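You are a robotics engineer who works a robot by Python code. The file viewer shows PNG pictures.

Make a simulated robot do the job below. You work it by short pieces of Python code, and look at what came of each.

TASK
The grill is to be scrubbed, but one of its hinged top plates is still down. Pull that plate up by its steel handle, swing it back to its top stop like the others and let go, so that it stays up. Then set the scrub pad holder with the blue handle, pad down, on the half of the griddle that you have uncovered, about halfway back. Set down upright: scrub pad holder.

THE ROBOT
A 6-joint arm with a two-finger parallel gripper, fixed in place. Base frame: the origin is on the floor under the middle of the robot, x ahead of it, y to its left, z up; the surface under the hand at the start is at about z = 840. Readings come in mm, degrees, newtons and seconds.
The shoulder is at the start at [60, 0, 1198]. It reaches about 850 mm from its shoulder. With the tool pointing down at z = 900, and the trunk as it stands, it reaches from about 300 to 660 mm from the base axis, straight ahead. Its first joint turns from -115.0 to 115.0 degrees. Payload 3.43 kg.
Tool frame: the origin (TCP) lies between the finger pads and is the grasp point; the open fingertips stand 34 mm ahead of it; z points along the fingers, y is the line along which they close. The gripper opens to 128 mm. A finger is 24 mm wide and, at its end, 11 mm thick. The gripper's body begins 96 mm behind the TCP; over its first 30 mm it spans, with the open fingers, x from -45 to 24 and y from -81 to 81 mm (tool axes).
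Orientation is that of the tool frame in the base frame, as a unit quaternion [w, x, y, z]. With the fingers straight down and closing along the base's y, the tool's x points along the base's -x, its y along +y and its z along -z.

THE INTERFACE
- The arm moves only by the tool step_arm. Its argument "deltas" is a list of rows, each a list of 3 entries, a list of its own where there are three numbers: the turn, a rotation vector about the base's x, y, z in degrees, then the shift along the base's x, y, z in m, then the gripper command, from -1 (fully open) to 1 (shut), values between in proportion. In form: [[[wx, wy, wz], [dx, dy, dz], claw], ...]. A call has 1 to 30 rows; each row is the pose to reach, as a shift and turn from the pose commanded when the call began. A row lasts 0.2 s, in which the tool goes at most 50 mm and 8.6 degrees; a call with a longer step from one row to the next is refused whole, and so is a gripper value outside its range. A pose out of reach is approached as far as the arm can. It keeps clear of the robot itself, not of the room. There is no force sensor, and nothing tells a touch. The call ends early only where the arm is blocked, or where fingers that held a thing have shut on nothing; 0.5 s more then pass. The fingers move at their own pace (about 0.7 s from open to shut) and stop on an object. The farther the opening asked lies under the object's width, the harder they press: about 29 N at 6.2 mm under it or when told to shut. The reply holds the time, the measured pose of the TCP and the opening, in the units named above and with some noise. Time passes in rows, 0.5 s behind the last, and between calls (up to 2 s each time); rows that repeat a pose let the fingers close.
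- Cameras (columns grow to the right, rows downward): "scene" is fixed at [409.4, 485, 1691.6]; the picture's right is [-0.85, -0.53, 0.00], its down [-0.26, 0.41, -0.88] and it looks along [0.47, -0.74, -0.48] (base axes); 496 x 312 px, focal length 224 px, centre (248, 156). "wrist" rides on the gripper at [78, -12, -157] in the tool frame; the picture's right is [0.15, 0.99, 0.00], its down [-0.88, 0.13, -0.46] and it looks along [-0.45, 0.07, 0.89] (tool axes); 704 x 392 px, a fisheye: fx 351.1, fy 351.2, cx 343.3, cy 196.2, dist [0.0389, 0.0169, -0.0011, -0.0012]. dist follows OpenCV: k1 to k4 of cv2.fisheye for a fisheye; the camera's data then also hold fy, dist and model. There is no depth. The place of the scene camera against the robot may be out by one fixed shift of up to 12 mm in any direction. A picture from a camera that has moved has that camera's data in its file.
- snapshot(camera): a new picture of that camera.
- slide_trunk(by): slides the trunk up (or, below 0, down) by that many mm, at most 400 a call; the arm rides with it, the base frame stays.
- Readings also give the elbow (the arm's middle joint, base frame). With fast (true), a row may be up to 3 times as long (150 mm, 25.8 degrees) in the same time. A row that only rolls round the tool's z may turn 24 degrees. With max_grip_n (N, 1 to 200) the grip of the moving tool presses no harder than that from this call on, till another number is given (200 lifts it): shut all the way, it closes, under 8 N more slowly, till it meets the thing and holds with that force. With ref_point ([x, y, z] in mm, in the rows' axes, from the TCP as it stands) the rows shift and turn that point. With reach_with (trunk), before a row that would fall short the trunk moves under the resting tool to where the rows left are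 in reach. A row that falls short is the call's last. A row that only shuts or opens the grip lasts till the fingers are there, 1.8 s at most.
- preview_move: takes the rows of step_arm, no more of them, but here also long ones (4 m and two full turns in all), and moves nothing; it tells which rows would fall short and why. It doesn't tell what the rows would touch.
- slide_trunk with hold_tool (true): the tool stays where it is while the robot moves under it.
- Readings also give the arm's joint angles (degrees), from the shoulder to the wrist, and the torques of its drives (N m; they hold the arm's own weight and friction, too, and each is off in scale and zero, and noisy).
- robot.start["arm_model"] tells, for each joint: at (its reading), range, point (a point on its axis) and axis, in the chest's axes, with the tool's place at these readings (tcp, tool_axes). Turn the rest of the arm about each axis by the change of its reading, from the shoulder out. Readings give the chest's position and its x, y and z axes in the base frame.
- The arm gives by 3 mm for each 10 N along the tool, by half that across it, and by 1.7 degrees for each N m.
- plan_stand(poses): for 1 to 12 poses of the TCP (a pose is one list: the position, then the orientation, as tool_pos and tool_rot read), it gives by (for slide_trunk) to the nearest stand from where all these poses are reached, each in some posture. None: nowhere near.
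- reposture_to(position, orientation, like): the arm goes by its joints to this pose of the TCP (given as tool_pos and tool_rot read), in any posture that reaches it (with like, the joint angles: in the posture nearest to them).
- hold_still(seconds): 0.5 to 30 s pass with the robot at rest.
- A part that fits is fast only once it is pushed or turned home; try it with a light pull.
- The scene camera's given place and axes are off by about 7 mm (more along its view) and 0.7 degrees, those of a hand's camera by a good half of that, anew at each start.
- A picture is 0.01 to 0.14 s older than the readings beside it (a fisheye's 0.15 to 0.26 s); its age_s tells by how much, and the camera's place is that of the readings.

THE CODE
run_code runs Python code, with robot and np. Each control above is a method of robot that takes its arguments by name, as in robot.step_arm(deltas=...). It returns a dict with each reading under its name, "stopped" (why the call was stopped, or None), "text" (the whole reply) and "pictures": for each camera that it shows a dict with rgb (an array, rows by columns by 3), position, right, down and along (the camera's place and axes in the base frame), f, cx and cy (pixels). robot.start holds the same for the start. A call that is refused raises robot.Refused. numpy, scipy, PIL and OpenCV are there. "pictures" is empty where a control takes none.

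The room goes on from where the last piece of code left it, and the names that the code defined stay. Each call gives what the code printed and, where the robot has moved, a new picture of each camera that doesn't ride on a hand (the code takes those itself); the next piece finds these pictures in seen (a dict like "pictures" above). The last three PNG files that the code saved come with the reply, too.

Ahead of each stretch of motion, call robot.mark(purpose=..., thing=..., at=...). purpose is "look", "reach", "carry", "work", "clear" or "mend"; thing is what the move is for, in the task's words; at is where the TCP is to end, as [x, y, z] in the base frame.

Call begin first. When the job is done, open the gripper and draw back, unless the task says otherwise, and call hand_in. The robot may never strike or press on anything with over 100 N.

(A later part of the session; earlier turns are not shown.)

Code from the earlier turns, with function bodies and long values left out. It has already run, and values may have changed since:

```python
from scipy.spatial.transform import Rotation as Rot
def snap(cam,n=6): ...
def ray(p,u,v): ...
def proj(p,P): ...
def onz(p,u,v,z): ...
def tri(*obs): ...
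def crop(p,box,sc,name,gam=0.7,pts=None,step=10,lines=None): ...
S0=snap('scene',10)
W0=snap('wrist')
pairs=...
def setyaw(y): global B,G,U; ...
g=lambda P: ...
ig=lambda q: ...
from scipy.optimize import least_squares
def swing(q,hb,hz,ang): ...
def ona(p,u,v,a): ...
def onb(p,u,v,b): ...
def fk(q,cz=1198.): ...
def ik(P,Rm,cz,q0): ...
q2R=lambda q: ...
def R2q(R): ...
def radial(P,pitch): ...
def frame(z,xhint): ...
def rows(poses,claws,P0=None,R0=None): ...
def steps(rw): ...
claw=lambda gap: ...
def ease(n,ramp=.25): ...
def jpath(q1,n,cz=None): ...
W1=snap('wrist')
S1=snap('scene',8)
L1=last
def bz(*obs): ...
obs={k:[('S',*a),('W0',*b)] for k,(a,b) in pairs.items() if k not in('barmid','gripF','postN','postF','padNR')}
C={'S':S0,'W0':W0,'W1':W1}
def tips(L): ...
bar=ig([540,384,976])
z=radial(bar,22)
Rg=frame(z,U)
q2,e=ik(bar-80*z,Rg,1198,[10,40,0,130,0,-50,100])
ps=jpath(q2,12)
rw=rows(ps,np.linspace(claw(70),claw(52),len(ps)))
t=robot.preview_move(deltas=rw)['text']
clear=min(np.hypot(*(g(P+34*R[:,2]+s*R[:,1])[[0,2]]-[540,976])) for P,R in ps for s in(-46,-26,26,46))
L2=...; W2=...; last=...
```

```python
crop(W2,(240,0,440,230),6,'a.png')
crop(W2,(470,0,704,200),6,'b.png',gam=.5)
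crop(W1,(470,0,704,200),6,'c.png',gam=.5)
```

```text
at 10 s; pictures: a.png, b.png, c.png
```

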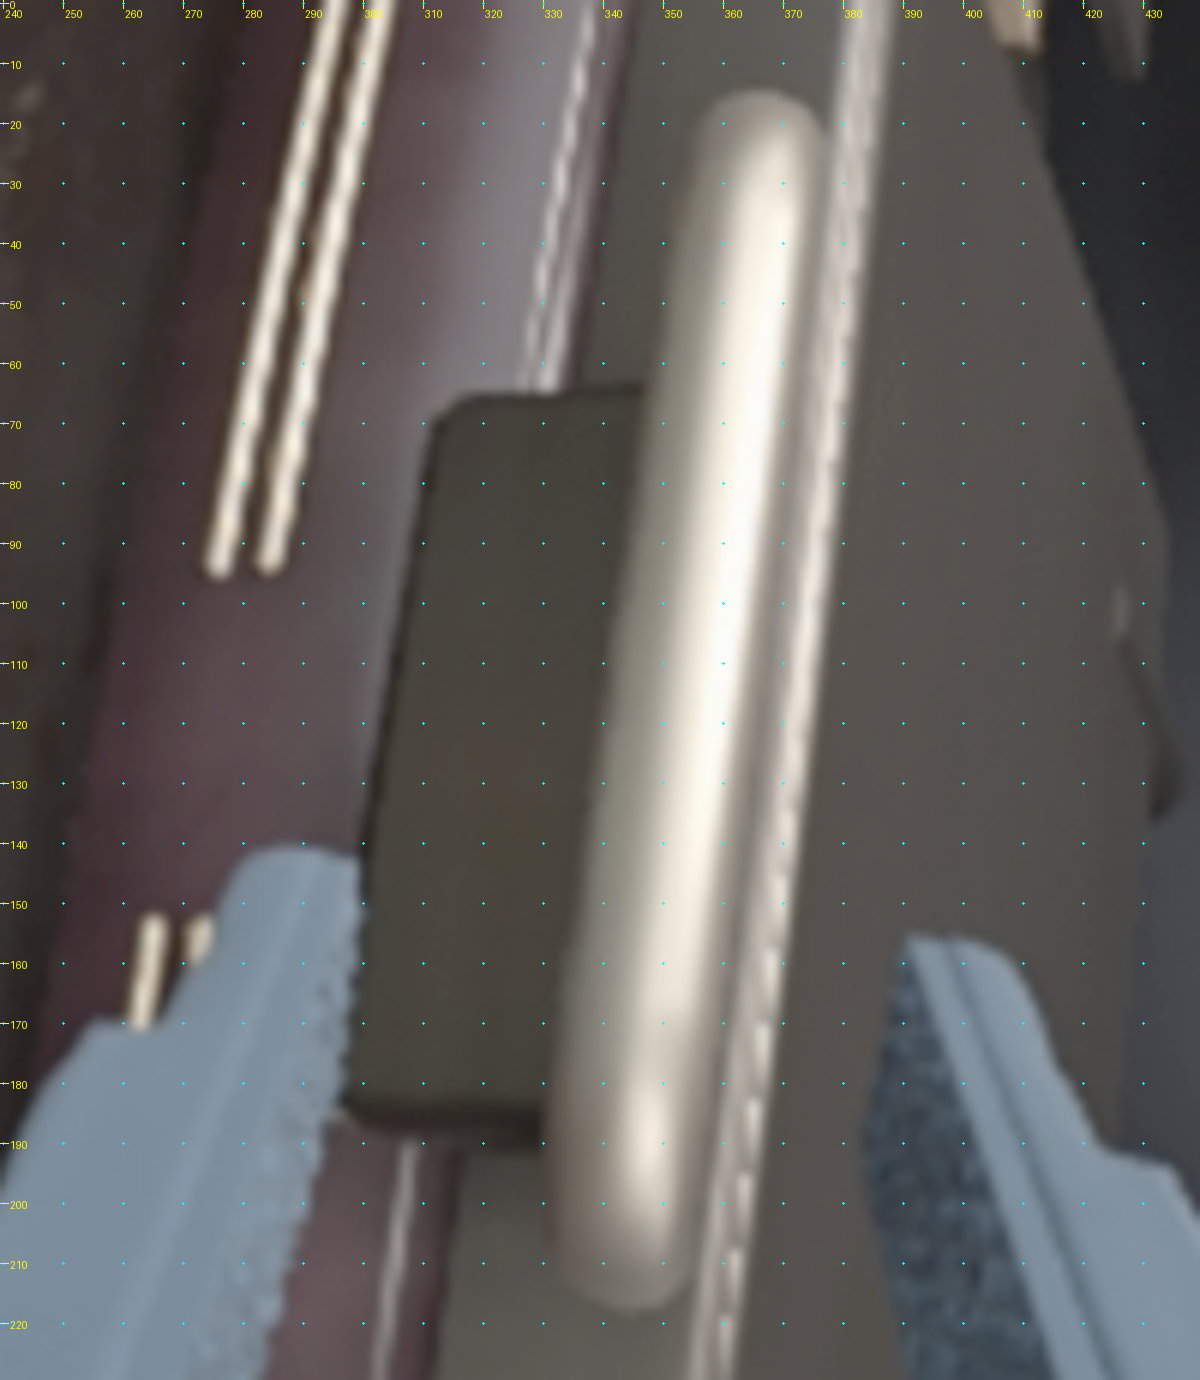

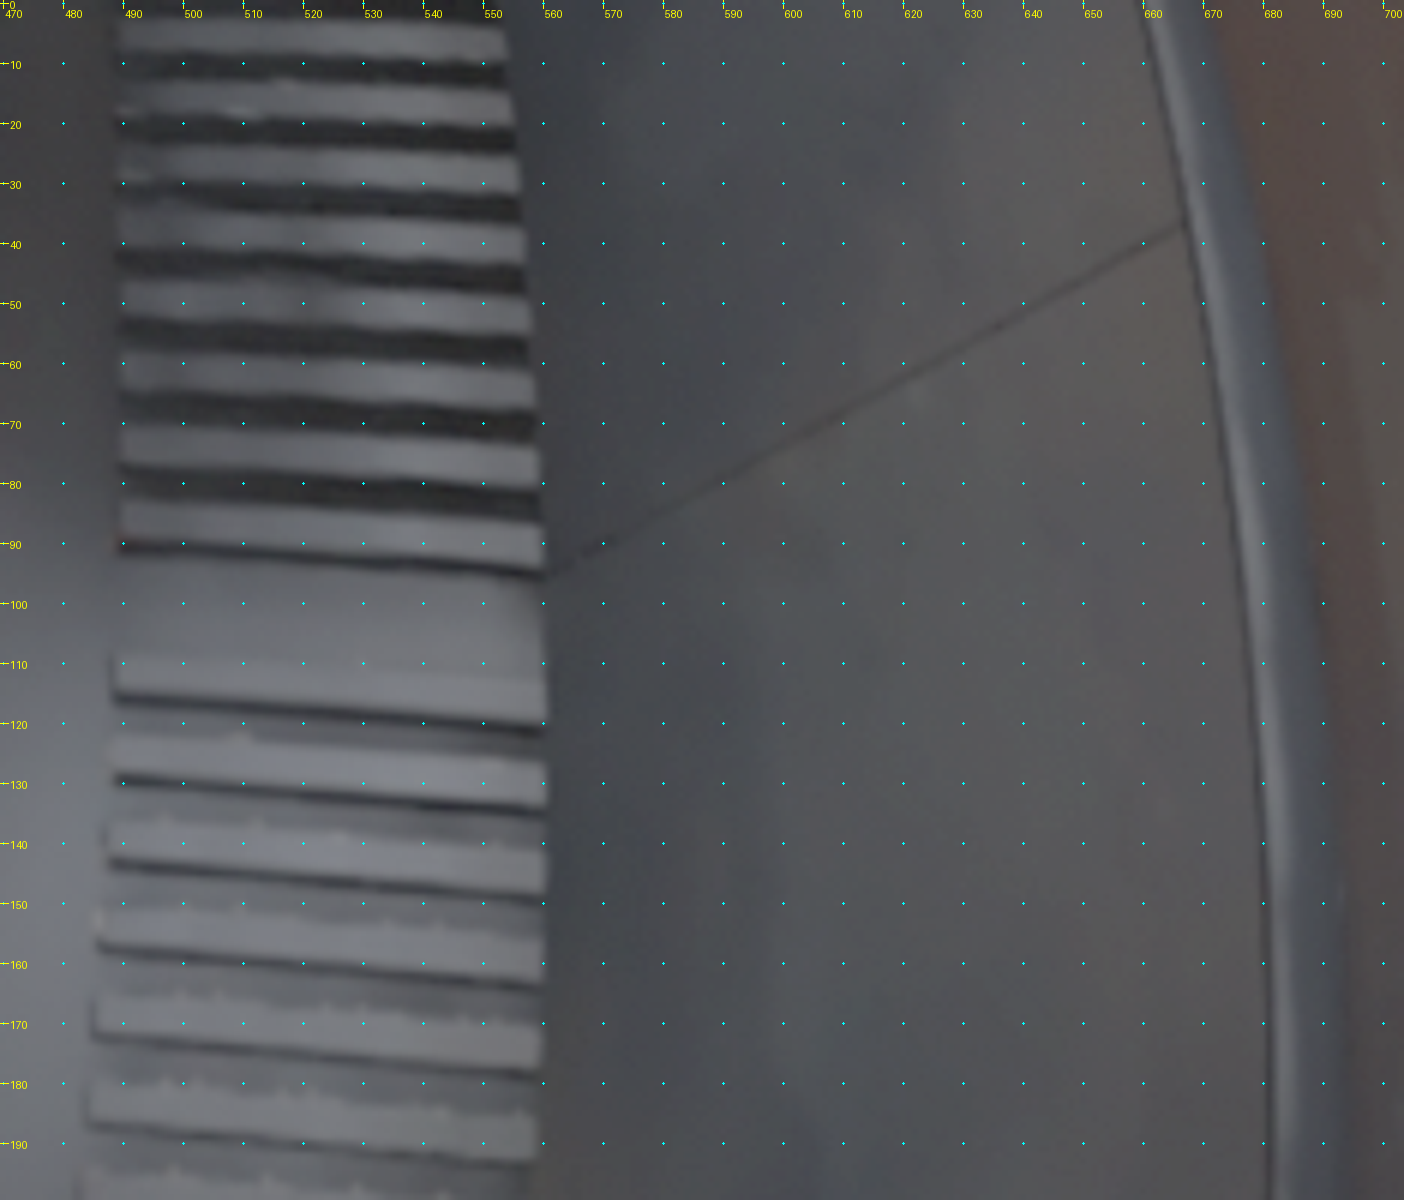

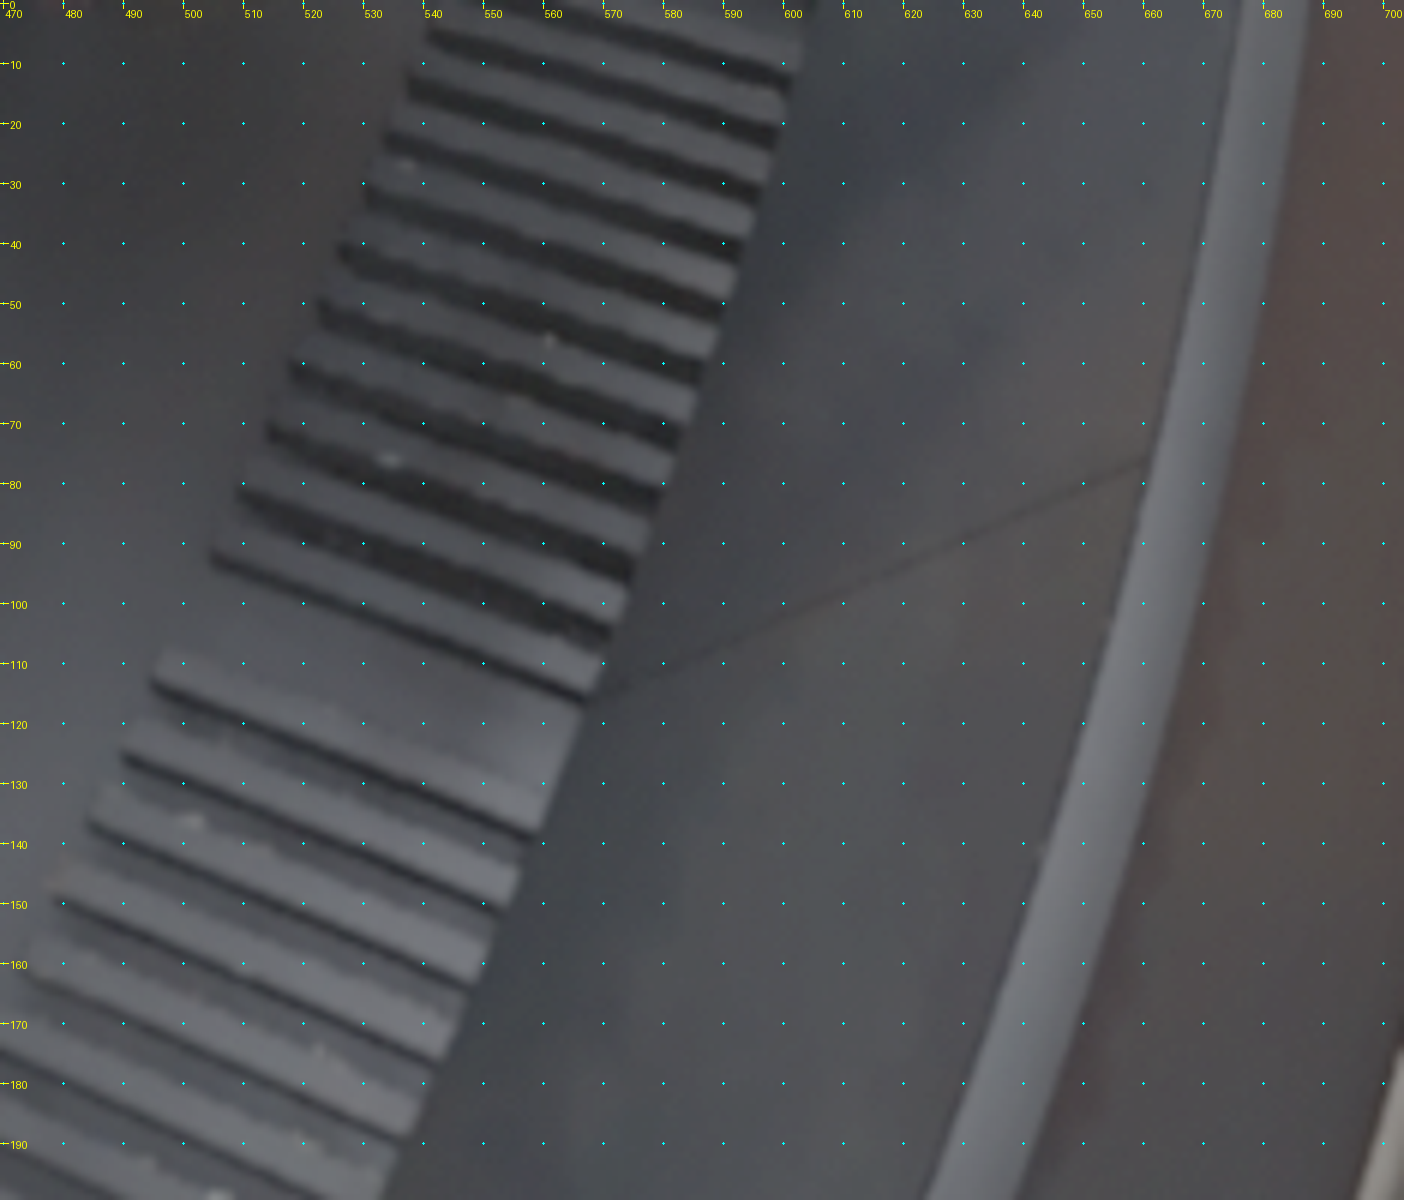

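```python
from scipy.ndimage import map_coordinates, gaussian_filter
C['W2']=W2
def edge(p,a,b,n=14,w=4):
    gimg=gaussian_filter(p['rgb'].astype(float).mean(2),.7)
    o,d0=ray(p,*a);_,d1=ray(p,*b);out=[]
    for s in np.linspace(.03,.97,n):
        acc=0
        c=proj(p,o+(1-s)*d0+s*d1)[0];t=proj(p,o+(1-s-.01)*d0+(s+.01)*d1)[0]-c;t/=np.linalg.norm(t);nn=np.array([-t[1],t[0]])
        k=np.arange(-w,w,.05)
        for j in range(-4,5):
            q=c+j*t+k[:,None]*nn; acc=acc+map_coordinates(gimg,[q[:,1],q[:,0]],order=3,mode='nearest')
        out.append(c+nn*k[np.argmax(np.abs(np.gradient(acc)))])
    return np.array(out)
LN=[('S',1,edge(S0,(2,110.3),(255,97.3),w=2.5)),('S',1,edge(S0,(215,306),(360,273),w=2.5)),('W0',1,edge(W0,(268,3),(440,231))),('W1',1,edge(W1,(96,3),(2,238))),('W2',1,edge(W2,(77,3),(21,345))),
('S',0,edge(S0,(200.8,200),(210,305),w=2))]
LN[0]=('S',1,LN[0][2]); 
ob={k:[(c,u,v,0) for c,u,v in o] for k,o in obs.items() if k not in('R_stripeL_R',)}
ob['stripeL_R']+=[('W2',280,95.3,0),('S',342,135.3,'R'),('W0',25.5,256,'R')]
ob['stripeR_L']+=[('W2',269.3,151.7,0),('S',352.7,134.2,'R')]
ob['stripeL_L']+=[('S',311,138.2,'R')];ob['stripeR_R']+=[('S',381.5,131.8,'R')]
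ob['legR']+=[('W2',344.5,207.5,0),('S',352.3,123.5,'R')];ob['legL']+=[('S',326.3,126,'R')]
ob['lidFR']+=[('S',371.5,119.9,'R')];ob['plateFRtop']+=[('S',381.5,126.9,'R')]
ob['lidBL']+=[('W2',434.5,87,0)]
ob['v1']=[('W1',504.5,92.3,0),('W2',489,90.3,0)];ob['v2']=[('W1',494.5,113.3,0),('W2',488,115.8,0)]
ob['v3']=[('W1',484,136.5,0),('W2',487.3,143,0)]
sig={'spot':3,'backcorner':2,'padNL':2,'padFL':2,'gripN':2,'plateFRbot':3,'plateFRtop':2,'R_btl':2,'legL':1.5,'legR':1.5}
barobs=[('S',268,237.3,0),('W0',361,253,0),('W1',266.5,20,0),('W2',355.7,110,0),('S',344,110.2,'R')]
Rt2=q2R(L2['tool_rot']);Pt2=np.array(L2['tool_pos'])
known=[('W2',Pt2+Rt2@[12,-25.4,34],(299.5,142),2.5),('W2',Pt2+Rt2@[12,25.4,34],(390.5,155),2.5)]
for L,d in ((L1,(.5,.2)),(robot.start,(.7,-.2))):
    P=np.mean(tips(L),0);known.append(('S',P,proj(S0,P)[0]+d,.7))
def adj(p,d,d2=None):
    M=np.stack([p['right'],p['down'],p['along']],1);q=dict(p);d=np.array(d)+(0 if d2 is None else d2)
    q['position']=p['position']+M@d[:3];M=M@Rot.from_rotvec(np.radians(d[3:])).as_matrix()
    q['right'],q['down'],q['along']=M.T;return q
states={'R':56.}
def BA(verbose=True):
    names=list(ob);ws=[c for c in C if c!='S'];st=list(states)
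    X0=[]
    for k in names:
        o=[(C[c],u,v) for c,u,v,s in ob[k] if s==0];X0.append(g(tri(*o)[0]) if len(o)>1 else init[k])
    x0=np.r_[np.zeros(12),-45,1060,872,-467,540,976,np.zeros(6*len(ws)),[states[s] for s in st],np.ravel(X0)]
    def unpack(x):
        cams={'S':adj(S0,x[:6])}
        for i,c in enumerate(ws): cams[c]=adj(C[c],x[6:12],x[18+6*i:24+6*i])
        j=18+6*len(ws);ang=dict(zip(st,x[j:j+len(st)]));ang[0]=0
        return cams,ang,dict(zip(names,x[j+len(st):].reshape(-1,3)))
    def f(x,show=False):
        cams,ang,X=unpack(x);Gt=Rot.from_euler('z',x[12],degrees=True).as_matrix()
        W=lambda q,s:Gt@(swing(q,x[13],x[14],ang[s])+[0,x[15] if s=='R' else 0,0])
        r=[x[:3]/[7,7,10],x[3:6]/.6,x[6:9]/3.5,x[9:12]/.35,(x[18:18+6*len(ws)].reshape(-1,6)/[.6,.6,.6,.08,.08,.08]).ravel()]
        for k in names:
            e=[proj(cams[c],W(X[k],s))[0]-[u,v] for c,u,v,s in ob[k]]
            if show: print(k,X[k],' '.join(f'{o[0]}/{o[3]}{ee}' for o,ee in zip(ob[k],e)))
            r+=[ee/(sig.get(k,1)*(.45 if o[0]=='S' else .7)) for o,ee in zip(ob[k],e)]
        for c,u,v,s in barobs:
            p=cams[c];o,d=ray(p,u,v);n=np.cross(W([x[16],400,x[17]],s)-o,Gt[:,1]);n/=np.linalg.norm(n);r.append([n@d*p['f']/.7])
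            if show: print('bar',c,s,round(n@d*p['f'],2))
        for (c,ax,pts),dc in zip(LN,LD):
            p=cams[c];D=dc@np.stack([p['right'],p['down'],p['along']]);N=np.cross(D,Gt[:,ax]).mean(0);N/=np.linalg.norm(N);e=D@N*p['f'];r.append(e/.6)
            if show: print('line',c,e)
        for c,P,uv,s in known:
            r.append((proj(cams[c],P)[0]-uv)/s)
            if show: print('known',c,r[-1]*s)
        ss=np.array([X[k][[0,2]] for k in names if k.startswith('stripe')]);r.append(((ss-ss.mean(0))/.5).ravel())
        r.append([(X['lidBL'][2]-X['lidBR'][2]),(X['lidBL'][0]-X['lidBR'][0]),(X['lidFR'][2]-X['lidBR'][2])/2,*((X['legL']-X['legR'])[[0,2]])])
        return np.concatenate(r)
    LD=[np.array([ray(C[c],*q)[1] for q in pts])@np.stack([C[c]['right'],C[c]['down'],C[c]['along']],1) for c,ax,pts in LN]
    r=least_squares(f,x0,loss='soft_l1',f_scale=1.5,x_scale='jac',max_nfev=40)
    sd=np.sqrt(np.diag(np.linalg.pinv(r.jac.T@r.jac)))
    if verbose: f(r.x,True)
    with np.printoptions(precision=2): print('cost',r.cost,'\nS',r.x[:6],'W',r.x[6:12],'\nyaw,hb,hz,off,barb,barz',r.x[12:18],sd[12:18],unpack(r.x)[1])
    return (r.x,)+unpack(r.x)
xb,cams,angs,X=BA()
print(swing([xb[16],384,xb[17]],xb[13],xb[14],angs['R']))
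```

```text
lidFR [620.2 214.5 969.3] S/0[-0.3 -0.2] W0/0[ 0.1 -0.5] S/R[-0.1 -0. ]
plateFRtop [616.6 185.  918. ] S/0[-0.5  0.3] W0/0[ 0.6 -0.9] W1/0[0.4 0.6] S/R[-0.3  0. ]
plateFRbot [601.5 184.6 856.2] S/0[ 0.1 -0.4] W0/0[-0.1 -0.4] W1/0[-0.  -0.4]
stripeR_R [598.4 216.5 879.1] S/0[-0.4 -0. ] W0/0[-0.2 -0.1] W1/0[0.3 0.1] S/R[ 0.2 -0.3]
stripeL_L [598.4 600.7 879.3] S/0[ 0.1 -0. ] W0/0[-0.  -0.4] S/R[-0.4  0.2]
stripeL_R [598.6 437.1 879.3] S/0[ 0.2 -0.3] W0/0[0.3 0.8] W1/0[-0.7  0. ] W2/0[-0.1 -0.3] S/R[0.1 0.1] W0/R[-0.1 -0.1]
legR [618.3 336.9 954.4] S/0[0.1 0.9] W0/0[ 0.3 -0.4] W1/0[1.5 1. ] W2/0[ 0.1 -0.1] S/R[-0.1  0.2]
legL [618.6 481.3 954.7] S/0[-0.1  0.9] W0/0[-0.  -0.2] S/R[ 0.1 -0.1]
padNL [ 707.7 -126.4  844.4] S/0[-0.2 -0.2] W0/0[ 0.1 -0.3]
padFL [900.4 -78.5 841.3] S/0[0.1 0.2] W0/0[-0.1  0.2]
gripN [ 741.  -158.6  979.4] S/0[0.4 0.5] W0/0[-0.2  0.5]
spot [539.8 445.3 837.6] S/0[0.3 0.4] W0/0[-0.3  0.6]
backcorner [1025.9 -314.9  893.1] S/0[0.1 0.3] W0/0[-0.2  0.2]
stripeR_L [598.4 379.9 879.2] S/0[-0.1  0. ] W1/0[-0.6  0.1] W2/0[ 0.4 -0.1] S/R[0.  0.1]
lidBR [970.3 211.  969.2] S/0[-0.1  0.1] W1/0[0.3 0.2]
lidBL [970.4 603.7 969.4] S/0[ 0.2 -0.5] W1/0[-0.2 -1.2] W2/0[-0.2  0.3]
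R_bbl [1002.4  164.9  938.3] S/0[-0.  0.] W1/0[0. 0.]
R_btl [1061.2  167.2  975.6] S/0[ 0.2 -0.3] W1/0[-0.2 -0.3]
v1 [1351.   766.1 1079.7] W1/0[-0.1  0.2] W2/0[ 0.  -0.2]
v2 [1340.7  680.8 1079.6] W1/0[-0.2  0.3] W2/0[ 0.1 -0.3]
v3 [1331.9  594.9 1081.7] W1/0[-0.1  0.1] W2/0[ 0.  -0.1]
bar S 0 0.33
bar W0 0 -0.23
bar W1 0 0.01
bar W2 0 0.02
bar S R -0.27
line S [ 0.   0.2  0.1  0.  -0.  -0.1 -0.  -0.1 -0.   0.   0.1 -0.1 -0.1  0. ]
line S [ 0.1  0.1  0.1  0.1  0.   0.1  0.   0.  -0.  -0.  -0.1 -0.1 -0.1 -0.1]
line W0 [ 0.2  0.2  0.3  0.1 -0.1 -0.2 -0.1 -0.2 -0.2 -0.2 -0.   0.1  0.1  0.2]
line W1 [-0.   0.2  0.6  0.6  0.5  0.5  0.4  0.1  0.  -0.2 -0.5 -0.7 -0.7 -0.8]
line W2 [-1.6 -1.7 -1.9 -2.   1.5  1.3  1.1  0.9  0.9  0.7  0.5  0.3  0.2  0. ]
line S [ 0.1  0.1  0.1  0.  -0.1 -0.  -0.1  0.   0.2  0.1 -0.  -0.2 -0.  -0.1]
known W2 [0.5 0.8]
known W2 [-1.5  1. ]
known S [ 0.3 -0.5]
known S [0.2 0.2]
cost 44.445246552774506 
S [ 1.58  6.38 -4.28  0.32 -0.45 -0.43] W [-0.77 -0.46  3.93 -0.19  0.23 -0.55] 
yaw,hb,hz,off,barb,barz [ -44.26 1062.44  880.52 -464.17  539.6   983.91] [ 0.25 16.13 10.76  2.72  2.03  1.61] {'R': np.float64(56.989885706569176), 0: 0}
[ 864.3  384.  1375.3]
at 10 s; pictures: none, as the robot has not moved
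```

```python
setyaw(xb[12]);HB,HZ=xb[13:15];BAR=np.array([xb[16],373,xb[17]]);TOP=angs['R']
def hold_pose(ang,pitch,ahead):
    P=ig(swing(BAR,HB,HZ,ang));z=radial(P,pitch);return P-ahead*z,frame(z,U)
from scipy.spatial.transform import Slerp
def lin(A,Bp,n):
    sl=Slerp([0,1],Rot.from_matrix([A[1],Bp[1]]));return [(A[0]+(Bp[0]-A[0])*s,sl(min(s,1)).as_matrix()) for s in ease(n)]
cmd=(np.array(last['tool_pos']),q2R(last['tool_rot']))
LOG=[robot.start,L1,L2]
def go(ps,claws,**kw):
    global last,cmd
    rw=rows(ps,claws,*cmd);print('steps',steps(rw))
    last=robot.step_arm(deltas=rw,**kw);print(last['text']);cmd=ps[-1];LOG.append(last)
    print('err tool axes',cmd[1].T@(np.array(last['tool_pos'])-cmd[0]))
def wcam(n=4):
    p=snap('wrist',n);return p,adj(p,xb[6:12])
G0=hold_pose(0,22,7)
robot.mark(purpose='reach',thing='steel handle of the top plate',at=G0[0].round().tolist())
ps=lin(cmd,G0,5)
go(ps+[G0],[claw(52)]*5+[1])
W3,W3c=wcam();L3=last
def barlines(ang): return [(ig(swing([BAR[0],364,BAR[2]],HB,HZ,ang)),ig(swing([BAR[0],454,BAR[2]],HB,HZ,ang)))]
def platepts(ang): return [ig(swing(X[k],HB,HZ,ang)) for k in X if k.startswith(('stripe','leg','lid','plate'))]
crop(W3c,(0,0,704,392),2,'a.png',step=50,pts=platepts(0),lines=barlines(0))
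```

```text
steps (np.float64(0.1), np.float64(15.3))
t: 12.4
tool_pos: [639.5, -109.5, 985.4]
tool_rot: [0.382, 0.698, 0.447, 0.409]
finger_gap: 18.8
joint angles: [10.9, 69.7, 0.0, 104.4, -0.4, -62.2, 104.3]
joint torques: [1.21, -18.69, -0.17, -4.06, 0.28, -1.93, 0.05]
elbow: [346.8, -53.7, 1377.2]
joints allow a turn about the tool's z of: [60.0, -270.0]
trunk travel left (down, up): [-990.0, 0.0]
chest position: [-0.7, -0.1, 1308.5]
chest axes: [[1.0, 0.0, -0.0001], [0.0, 1.0, -0.0003], [0.0001, 0.0003, 1.0]]
err tool axes [-1.7 -0.9 -0.2]
at 12 s; pictures: scene, a.png
```

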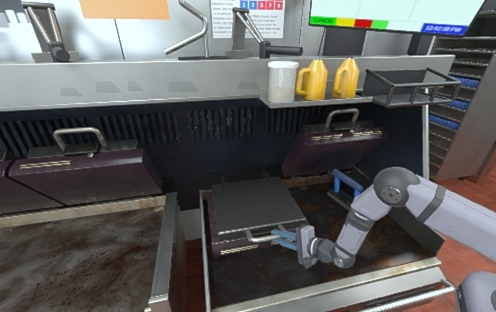

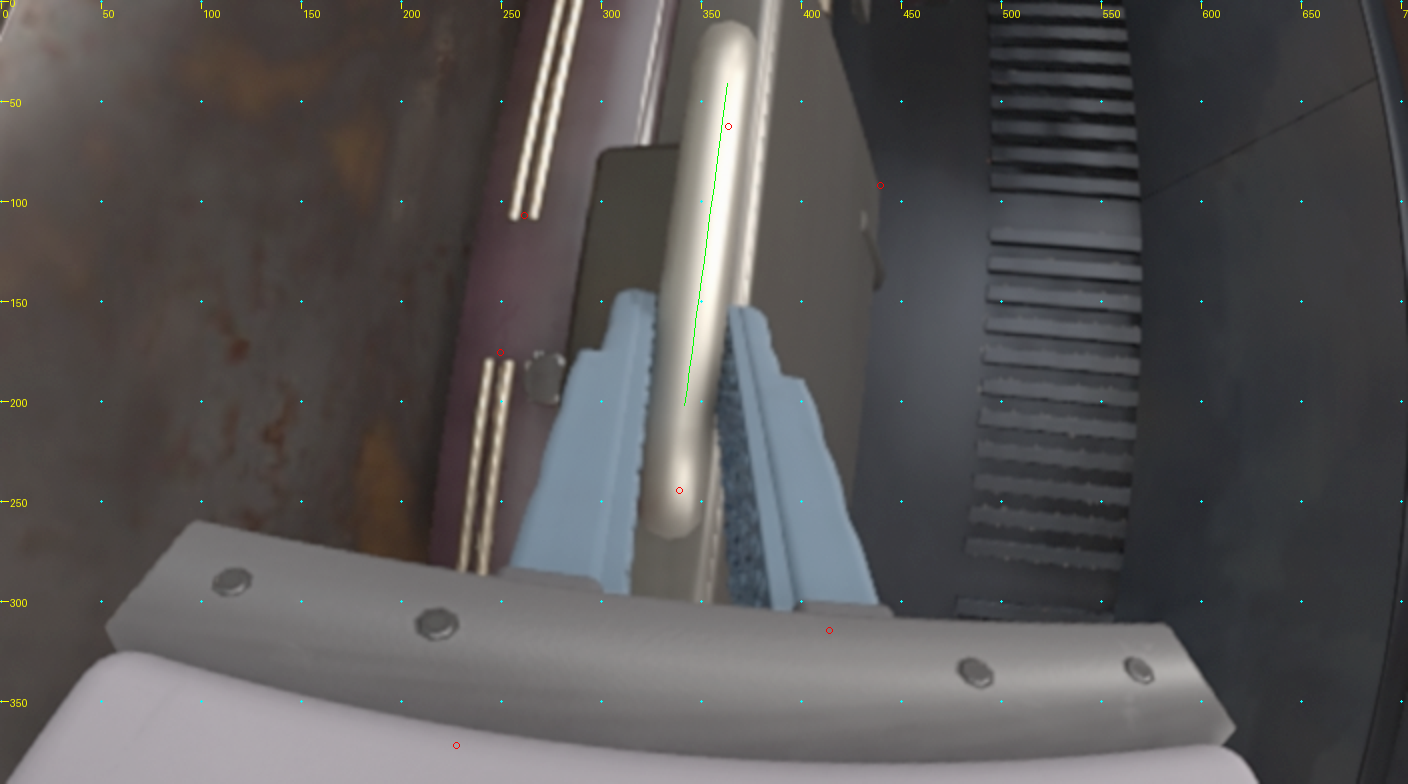

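```python
from scipy.interpolate import PchipInterpolator as PC
pit=PC([0,20,30,40,45,50,53,55,57],[22,19,16,12,9.5,5.5,1.5,-2,-3.5]);ahd=PC([0,30,45,55,57],[7,11,14,18,19])
def arc(a0,a1,n): return [hold_pose(a,float(pit(a)),float(ahd(a))) for a in a0+(a1-a0)*ease(n)]
print(robot.preview_move(deltas=rows(arc(0,55,28),1,*cmd))['text'])
robot.mark(purpose='work',thing='top plate by its steel handle',at=hold_pose(55,-2,18)[0].round().tolist())
go(arc(0,18,11),1)
W4,W4c=wcam();L4=last;S4=snap('scene',8)
crop(W4c,(0,0,704,392),2,'a.png',step=50,pts=platepts(18),lines=barlines(18))
crop(adj(S4,xb[:6]),(190,140,340,260),9,'b.png',pts=platepts(18),lines=barlines(18))
```

```text
every row is in reach
steps (np.float64(0.6), np.float64(18.5))
t: 15.1
tool_pos: [681.0, -149.9, 1146.9]
tool_rot: [0.413, 0.691, 0.438, 0.4]
finger_gap: 18.8
joint angles: [13.6, 46.1, 0.0, 108.2, -0.1, -44.6, 101.7]
joint torques: [-1.73, -21.93, 0.12, -7.46, -0.7, -3.16, -0.09]
elbow: [289.4, -56.4, 1488.7]
joints allow a turn about the tool's z of: [70.0, -270.0]
trunk travel left (down, up): [-990.0, 0.0]
chest position: [0.7, -0.1, 1308.0]
chest axes: [[1.0, 0.0, -0.0007], [0.0, 1.0, 0.0005], [0.0007, -0.0005, 1.0]]
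err tool axes [-1.1  4.2  0.6]
at 15 s; pictures: scene, a.png, b.png
```

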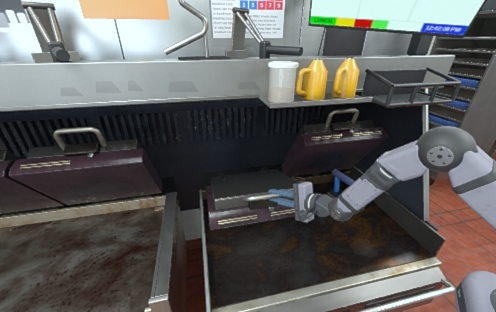

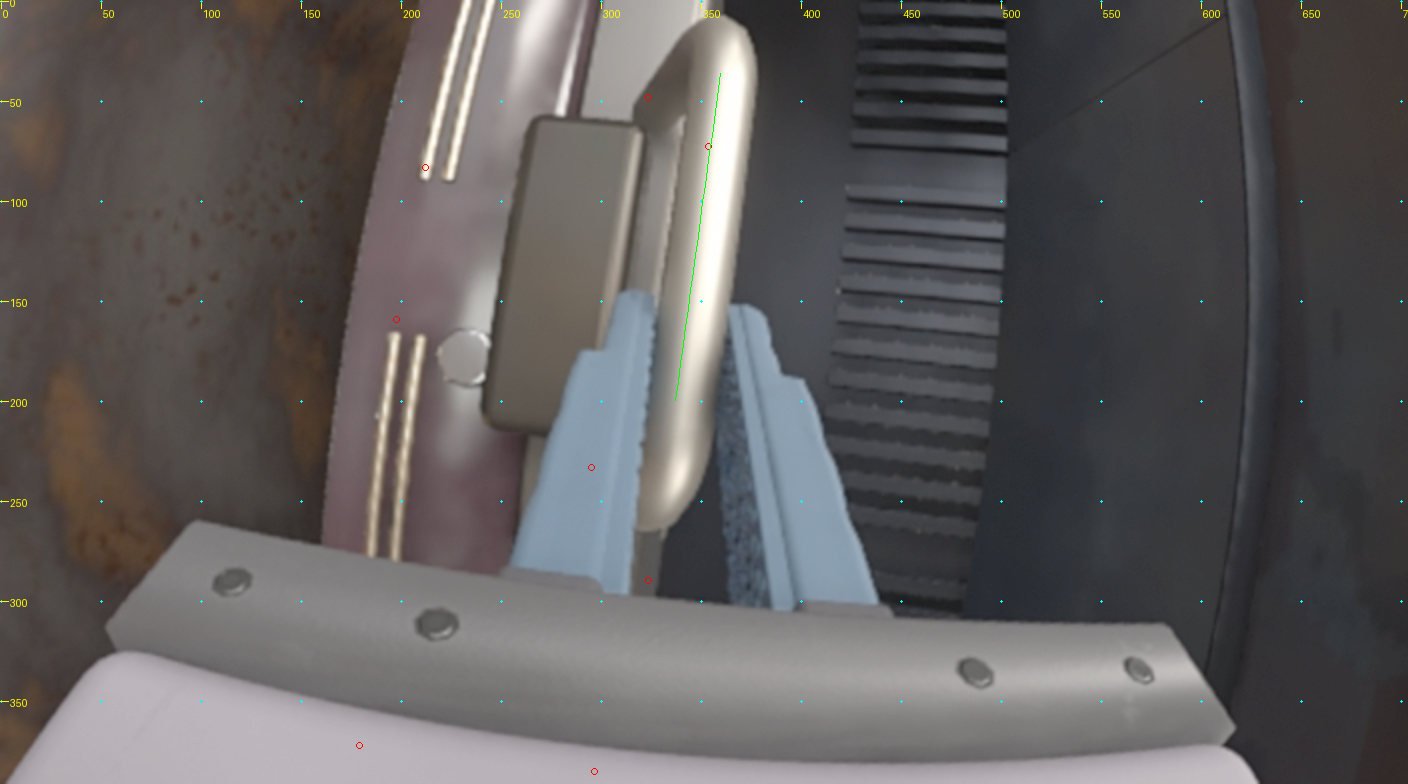

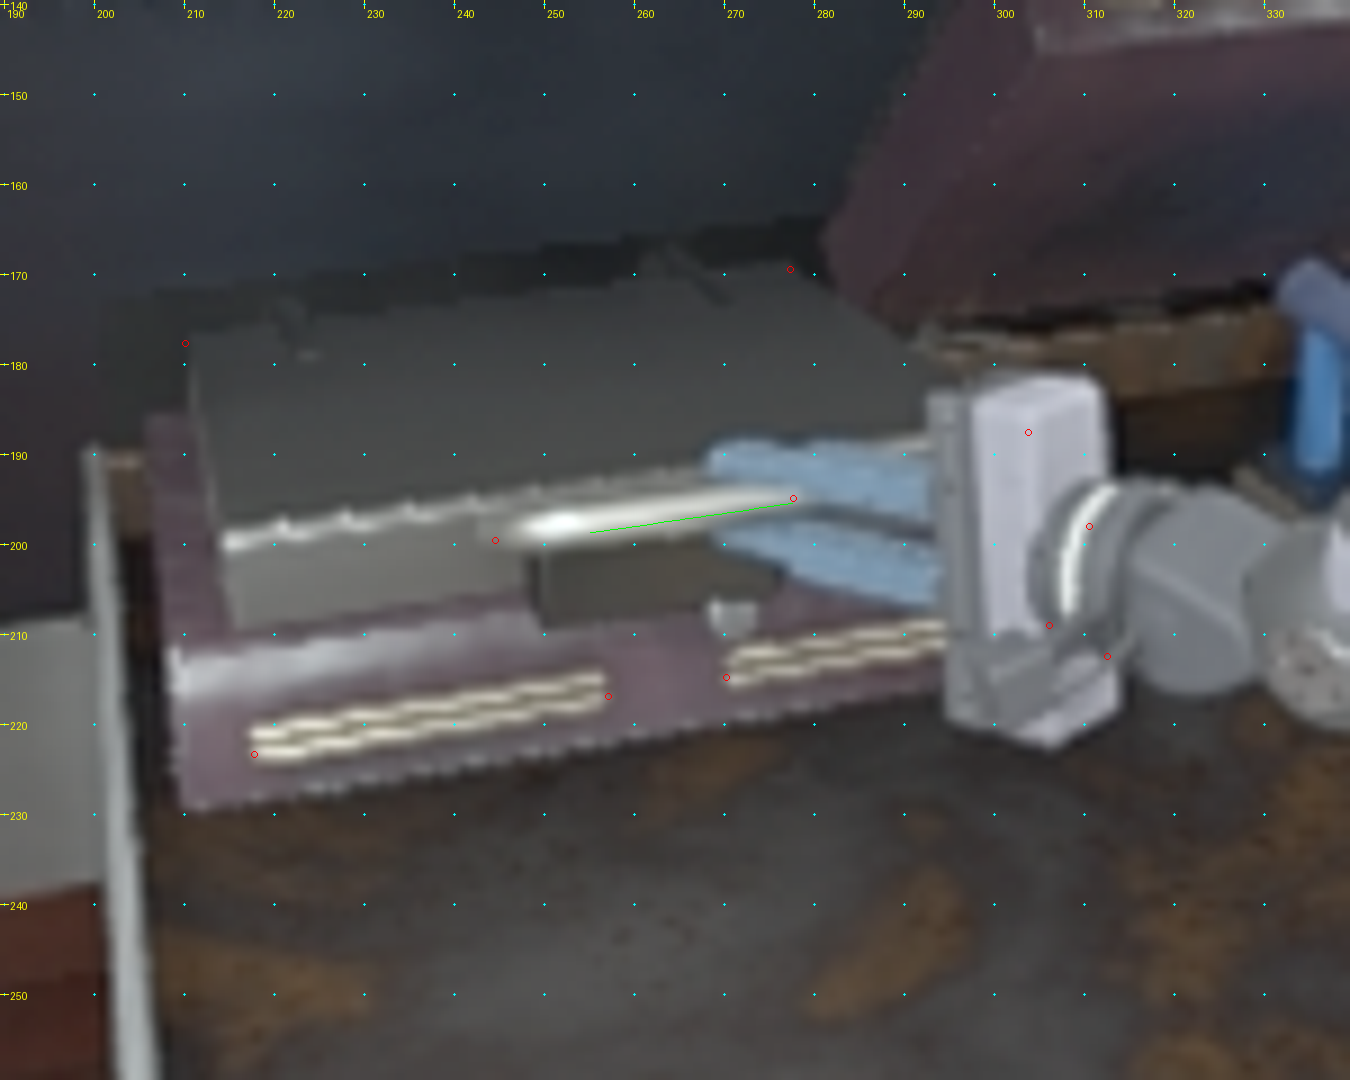

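```python
print('rot err (tool axes)',cmd[1].T@np.degrees(Rot.from_matrix(q2R(last['tool_rot'])@cmd[1].T).as_rotvec()))
for i in range(3):
    s=robot.snapshot(camera='wrist');print(s['text'][:300],s['pictures']['wrist']['position'])
vp=[ig(X[k]) for k in('v1','v2','v3')]
print(proj(W3c,vp),proj(W4c,vp))
crop(W4c,(180,0,440,280),5,'a.png',pts=platepts(18.4)+vp,lines=barlines(18.4))
crop(W3c,(230,0,510,280),5,'b.png',pts=platepts(0)+vp,lines=barlines(0))
```

```text
rot err (tool axes) [ 0.4 -0.2  0.5]
taken [ 556.9  -39.6 1202.2]
taken [ 556.9  -39.6 1202.2]
taken [ 556.9  -39.6 1202.2]
[[495.3  93.4]
 [494.5 120.3]
 [493.8 149.5]] [[426.6  70.3]
 [423.6  97.5]
 [421.  127.1]]
at 15 s; pictures: a.png, b.png
```

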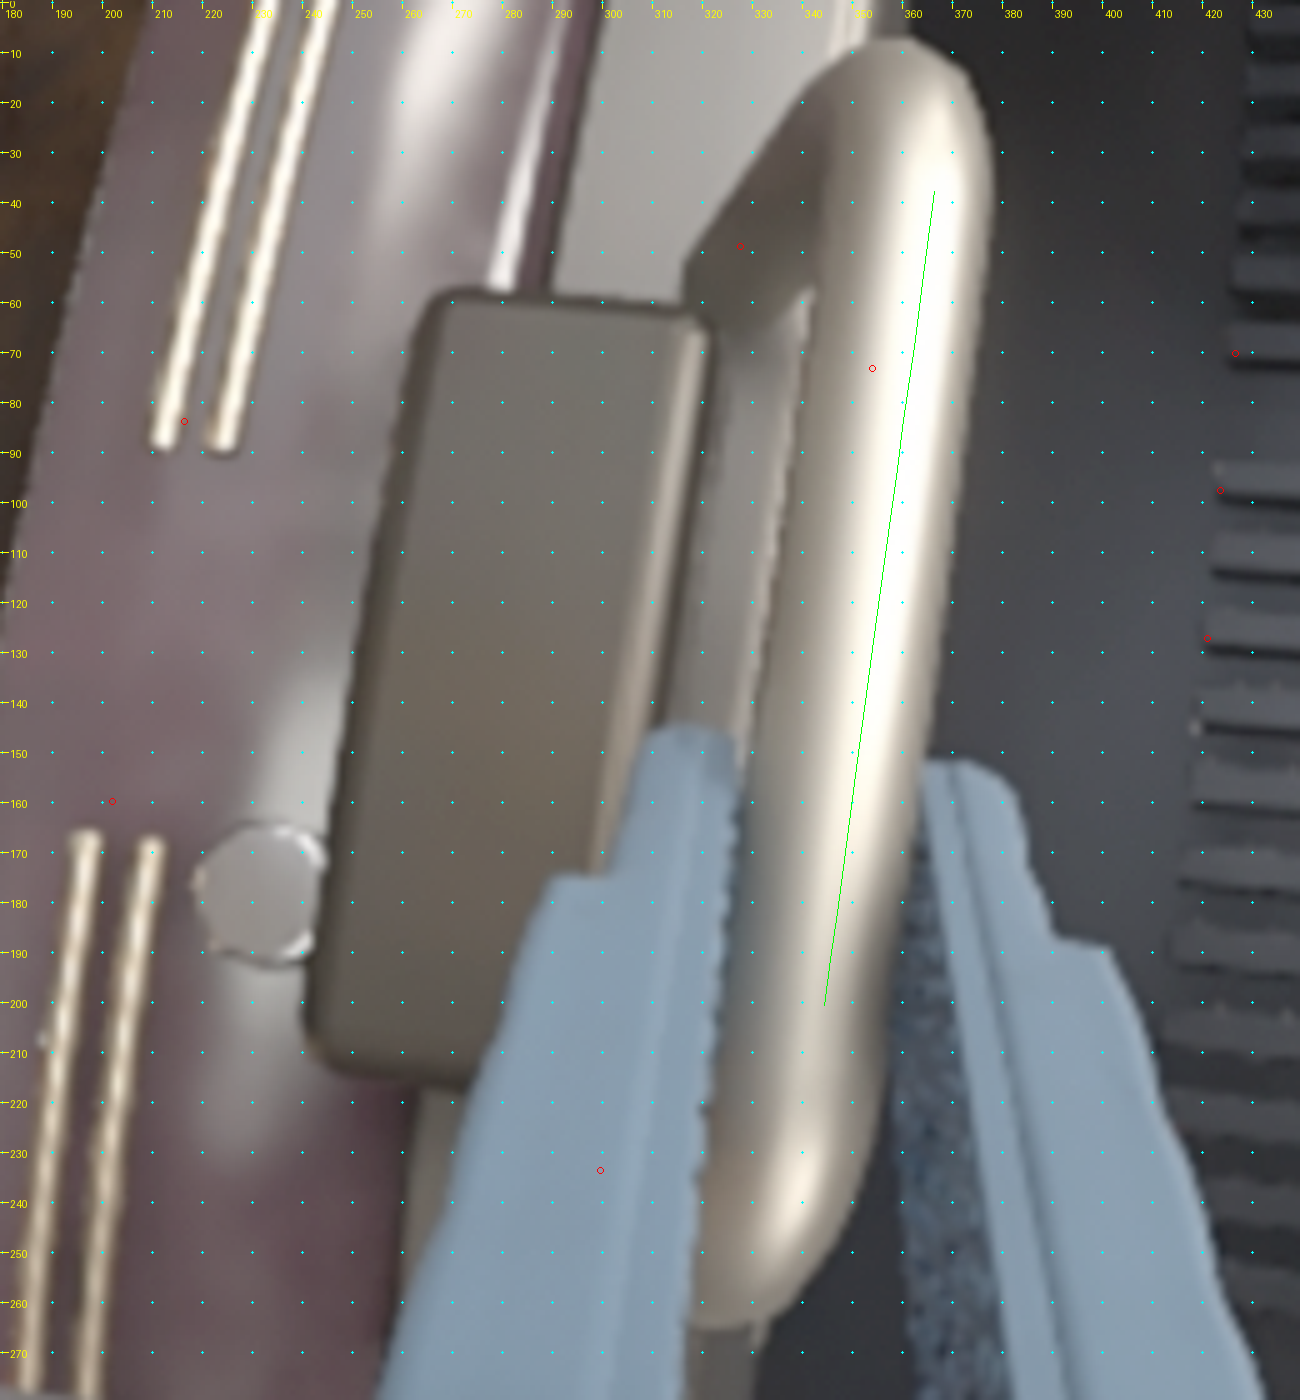

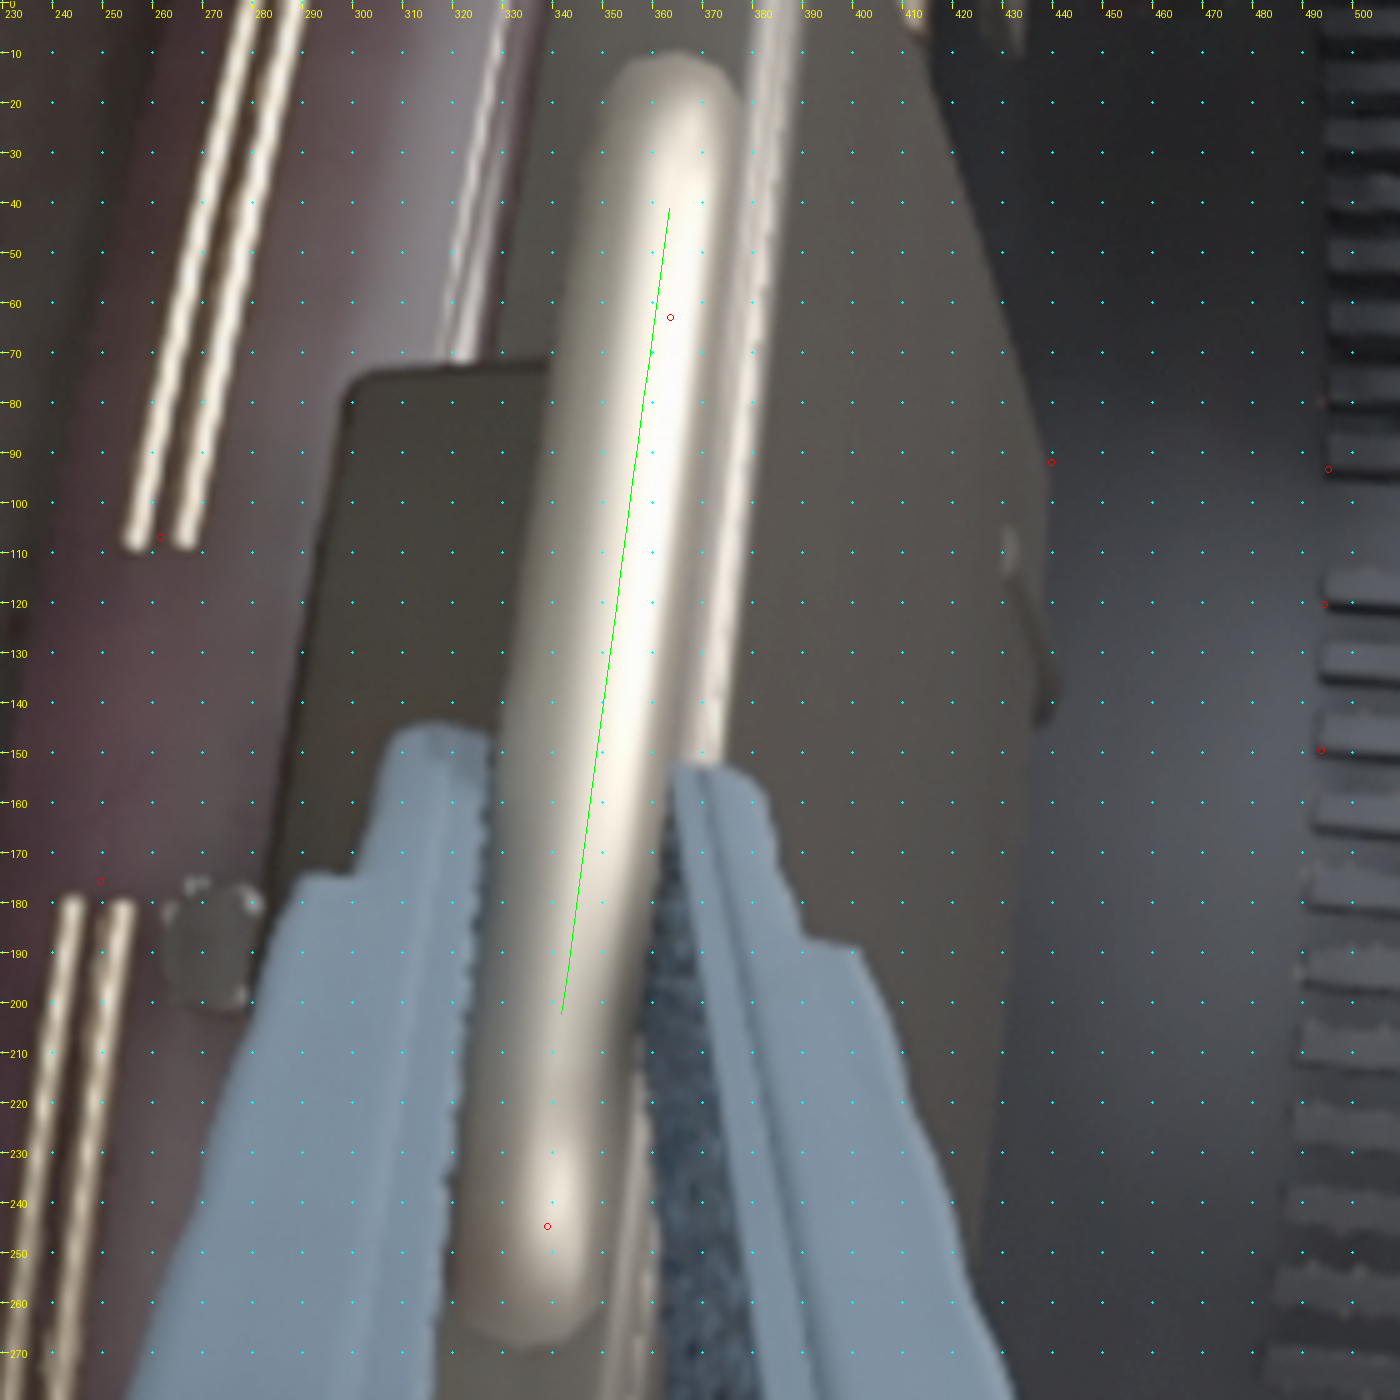

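```python
import inspect
C['W3']=W3;C['W4']=W4;states['a']=18.4
ob['stripeL_R']+=[('W3',261.5,109.3,0),('W4',218,89.7,'a'),('S',257,215.7,'a')]
ob['stripeR_L']+=[('W3',249.3,179,0),('W4',203.5,166,'a'),('S',270,213.7,'a')]
ob['stripeL_L']+=[('S',217.2,222.3,'a')]
ob['lidBL']+=[('W3',439.5,92,0),('S',210,177.3,'a')];ob['lidBR']+=[('S',277.3,168.7,'a')]
ob['v1']+=[('W3',494.7,94.3,0),('W4',425.3,71.8,0)];ob['v2']+=[('W3',494.2,121,0),('W4',422.5,99,0)];ob['v3']+=[('W3',493,150,0),('W4',420.5,129.2,0)]
barobs+=[('W3',352.8,110,0),('W4',353.3,110,'a')]
LN=[l for l in LN if l[0]!='W2']
grasped=[(L3,0),(L4,'a')]
def BA(verbose=True):
    names=list(ob);ws=[c for c in C if c!='S'];st=list(states)
    X0=[X[k] if k in X else init[k] for k in names]
    x0=np.r_[xb[:18],np.zeros(6*len(ws)),[states[s] for s in st],np.ravel(X0)]
    def unpack(x):
        cams={'S':adj(S0,x[:6])}
        for i,c in enumerate(ws): cams[c]=adj(C[c],x[6:12],x[18+6*i:24+6*i])
        j=18+6*len(ws);ang=dict(zip(st,x[j:j+len(st)]));ang[0]=0
        return cams,ang,dict(zip(names,x[j+len(st):].reshape(-1,3)))
    def f(x,show=False):
        cams,ang,X=unpack(x);Gt=Rot.from_euler('z',x[12],degrees=True).as_matrix()
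        W=lambda q,s:Gt@(swing(q,x[13],x[14],ang[s])+[0,x[15] if s=='R' else 0,0])
        r=[x[:3]/[7,7,10],x[3:6]/.6,x[6:9]/3.5,x[9:12]/.35,(x[18:18+6*len(ws)].reshape(-1,6)/[1,1,1,.18,.18,.18]).ravel()]
        for k in names:
            e=[proj(cams[c],W(X[k],s))[0]-[u,v] for c,u,v,s in ob[k]]
            if show and np.abs(e).max()>.8: print(k,X[k],' '.join(f'{o[0]}/{o[3]}{ee}' for o,ee in zip(ob[k],e)))
            r+=[ee/(sig.get(k,1)*(.45 if o[0]=='S' else .7)) for o,ee in zip(ob[k],e)]
        for c,u,v,s in barobs:
            p=cams[c];o,d=ray(p,u,v);n=np.cross(W([x[16],400,x[17]],s)-o,Gt[:,1]);n/=np.linalg.norm(n);r.append([n@d*p['f']/.7])
        for L,s in grasped:
            Rt=q2R(L['tool_rot']);A=Rt.T@(W([x[16],373,x[17]],s)-L['tool_pos']);D=Rt.T@Gt[:,1];tt=-A[0]/D[0];A=A+D*tt;r.append([A[1]/1.2])
            if show: print('bar in tool',s,A,'a=',round(373+tt,1))
        for (c,ax,pts),dc in zip(LN,LD):
            p=cams[c];D=dc@np.stack([p['right'],p['down'],p['along']]);N=np.cross(D,Gt[:,ax]).mean(0);N/=np.linalg.norm(N);e=D@N*p['f'];r.append(e/.6)
        for c,P,uv,s in known: r.append((proj(cams[c] if c=='S' else adj(C[c],x[6:12]),P)[0]-uv)/s)
        ss=np.array([X[k][[0,2]] for k in names if k.startswith('stripe')]);r.append(((ss-ss.mean(0))/.5).ravel())
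        r.append([(X['lidBL'][2]-X['lidBR'][2]),(X['lidBL'][0]-X['lidBR'][0]),(X['lidFR'][2]-X['lidBR'][2])/2,*((X['legL']-X['legR'])[[0,2]])])
        return np.concatenate(r)
    LD=[np.array([ray(C[c],*q)[1] for q in pts])@np.stack([C[c]['right'],C[c]['down'],C[c]['along']],1) for c,ax,pts in LN]
    r=least_squares(f,x0,loss='soft_l1',f_scale=1.5,x_scale='jac',max_nfev=25)
    sd=np.sqrt(np.diag(np.linalg.pinv(r.jac.T@r.jac)))
    if verbose: f(r.x,True)
    with np.printoptions(precision=2): print('cost',r.cost,'\nS',r.x[:6],'W',r.x[6:12],'\nyaw,hb,hz,off,barb,barz',r.x[12:18],sd[12:18],unpack(r.x)[1],'\n',r.x[18:18+6*len(ws)].reshape(-1,6))
    return (r.x,)+unpack(r.x)
xb,cams,angs,X=BA()
print(swing([xb[16],384,xb[17]],xb[13],xb[14],angs['R']))
```

```text
stripeL_R [594.4 440.7 880.4] S/0[ 0.3 -0.3] W0/0[0.5 0.9] W1/0[-0.3  0.1] W2/0[ 0.2 -0.2] S/R[-0.  0.] W0/R[-0.2 -0.2] W3/0[-0. -0.] W4/a[-0.4 -0. ] S/a[-0.1  0.1]
legR [615.  340.7 954.6] S/0[0.  0.9] W0/0[ 0.3 -0.4] W1/0[1.6 1. ] W2/0[ 0.1 -0. ] S/R[-0.1  0.1]
legL [615.3 484.9 954.9] S/0[-0.2  0.9] W0/0[-0.1 -0.3] S/R[ 0.1 -0.2]
lidBL [962.9 608.9 969.7] S/0[-0.  -0.3] W1/0[-0.  -1.6] W2/0[-0.1  0.2] W3/0[-0.1  0.6] S/a[-0.2 -0.4]
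bar in tool 0 [0.  0.8 6.7] a= 375.9
bar in tool a [ 0.  -0.9 11.5] a= 378.5
cost 24.085491237946396 
S [-0.35  3.36 -0.82  0.14 -0.18 -0.24] W [ 0.08 -0.    3.56 -0.16  0.06 -0.22] 
yaw,hb,hz,off,barb,barz [ -44.75 1066.7   869.66 -464.61  536.75  983.65] [0.23 9.37 5.03 2.69 2.45 1.6 ] {'R': np.float64(55.738495971311416), 'a': np.float64(18.03703753518336), 0: 0} 
 [[ 0.27 -0.39 -0.16  0.07  0.09  0.16]
 [-0.15  0.82  0.27 -0.08 -0.07 -0.55]
 [-0.11  0.48  0.43 -0.12  0.03 -0.04]
 [ 0.01 -0.33  0.02  0.01  0.03  0.03]
 [ 0.46 -0.83 -0.42  0.1  -0.01  0.07]]
[ 862.6  384.  1371.8]
at 15 s; pictures: none, as the robot has not moved
```

```python
setyaw(xb[12]);HB,HZ=xb[13:15];BAR=np.array([xb[16],376.5,xb[17]]);TOP=angs['R'];states.update({k:v for k,v in angs.items() if k!=0})
pit=PC([0,18,30,40,45,49,52,54,56],[22,19.3,16,11.5,8.5,5,1,-2.5,-3.5]);ahd=PC([0,18,30,45,54,56],[7,10,11,13,18,19])
go(arc(17.8,43,14),1)
W5,W5c=wcam();L5=last;S5=snap('scene',8)
vp=[ig(X[k]) for k in('v1','v2','v3')]
crop(W5c,(0,0,704,392),2,'a.png',step=50,pts=platepts(43)+vp,lines=barlines(43))
crop(adj(S5,xb[:6]),(190,90,340,210),9,'b.png',pts=platepts(43),lines=barlines(43))
crop(W5c,(130,0,410,280),5,'c.png',pts=platepts(43)+vp,lines=barlines(43))
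```

```text
steps (np.float64(1.3), np.float64(20.6))
t: 18.3
tool_pos: [792.3, -260.2, 1317.6]
tool_rot: [0.509, 0.644, 0.416, 0.392]
finger_gap: 18.8
joint angles: [19.6, 48.8, 0.0, 69.9, -0.3, -18.6, 95.1]
joint torques: [2.73, -24.97, -0.19, -11.43, 0.22, -3.43, -0.13]
elbow: [293.2, -83.7, 1473.9]
joints allow a turn about the tool's z of: [80.0, -270.0]
trunk travel left (down, up): [-990.0, 0.0]
chest position: [1.1, 1.1, 1307.2]
chest axes: [[1.0, 0.0, -0.001], [0.0, 1.0, -0.0004], [0.001, 0.0004, 1.0]]
err tool axes [1.5 1.  0.8]
at 18 s; pictures: scene, a.png, b.png, c.png
```

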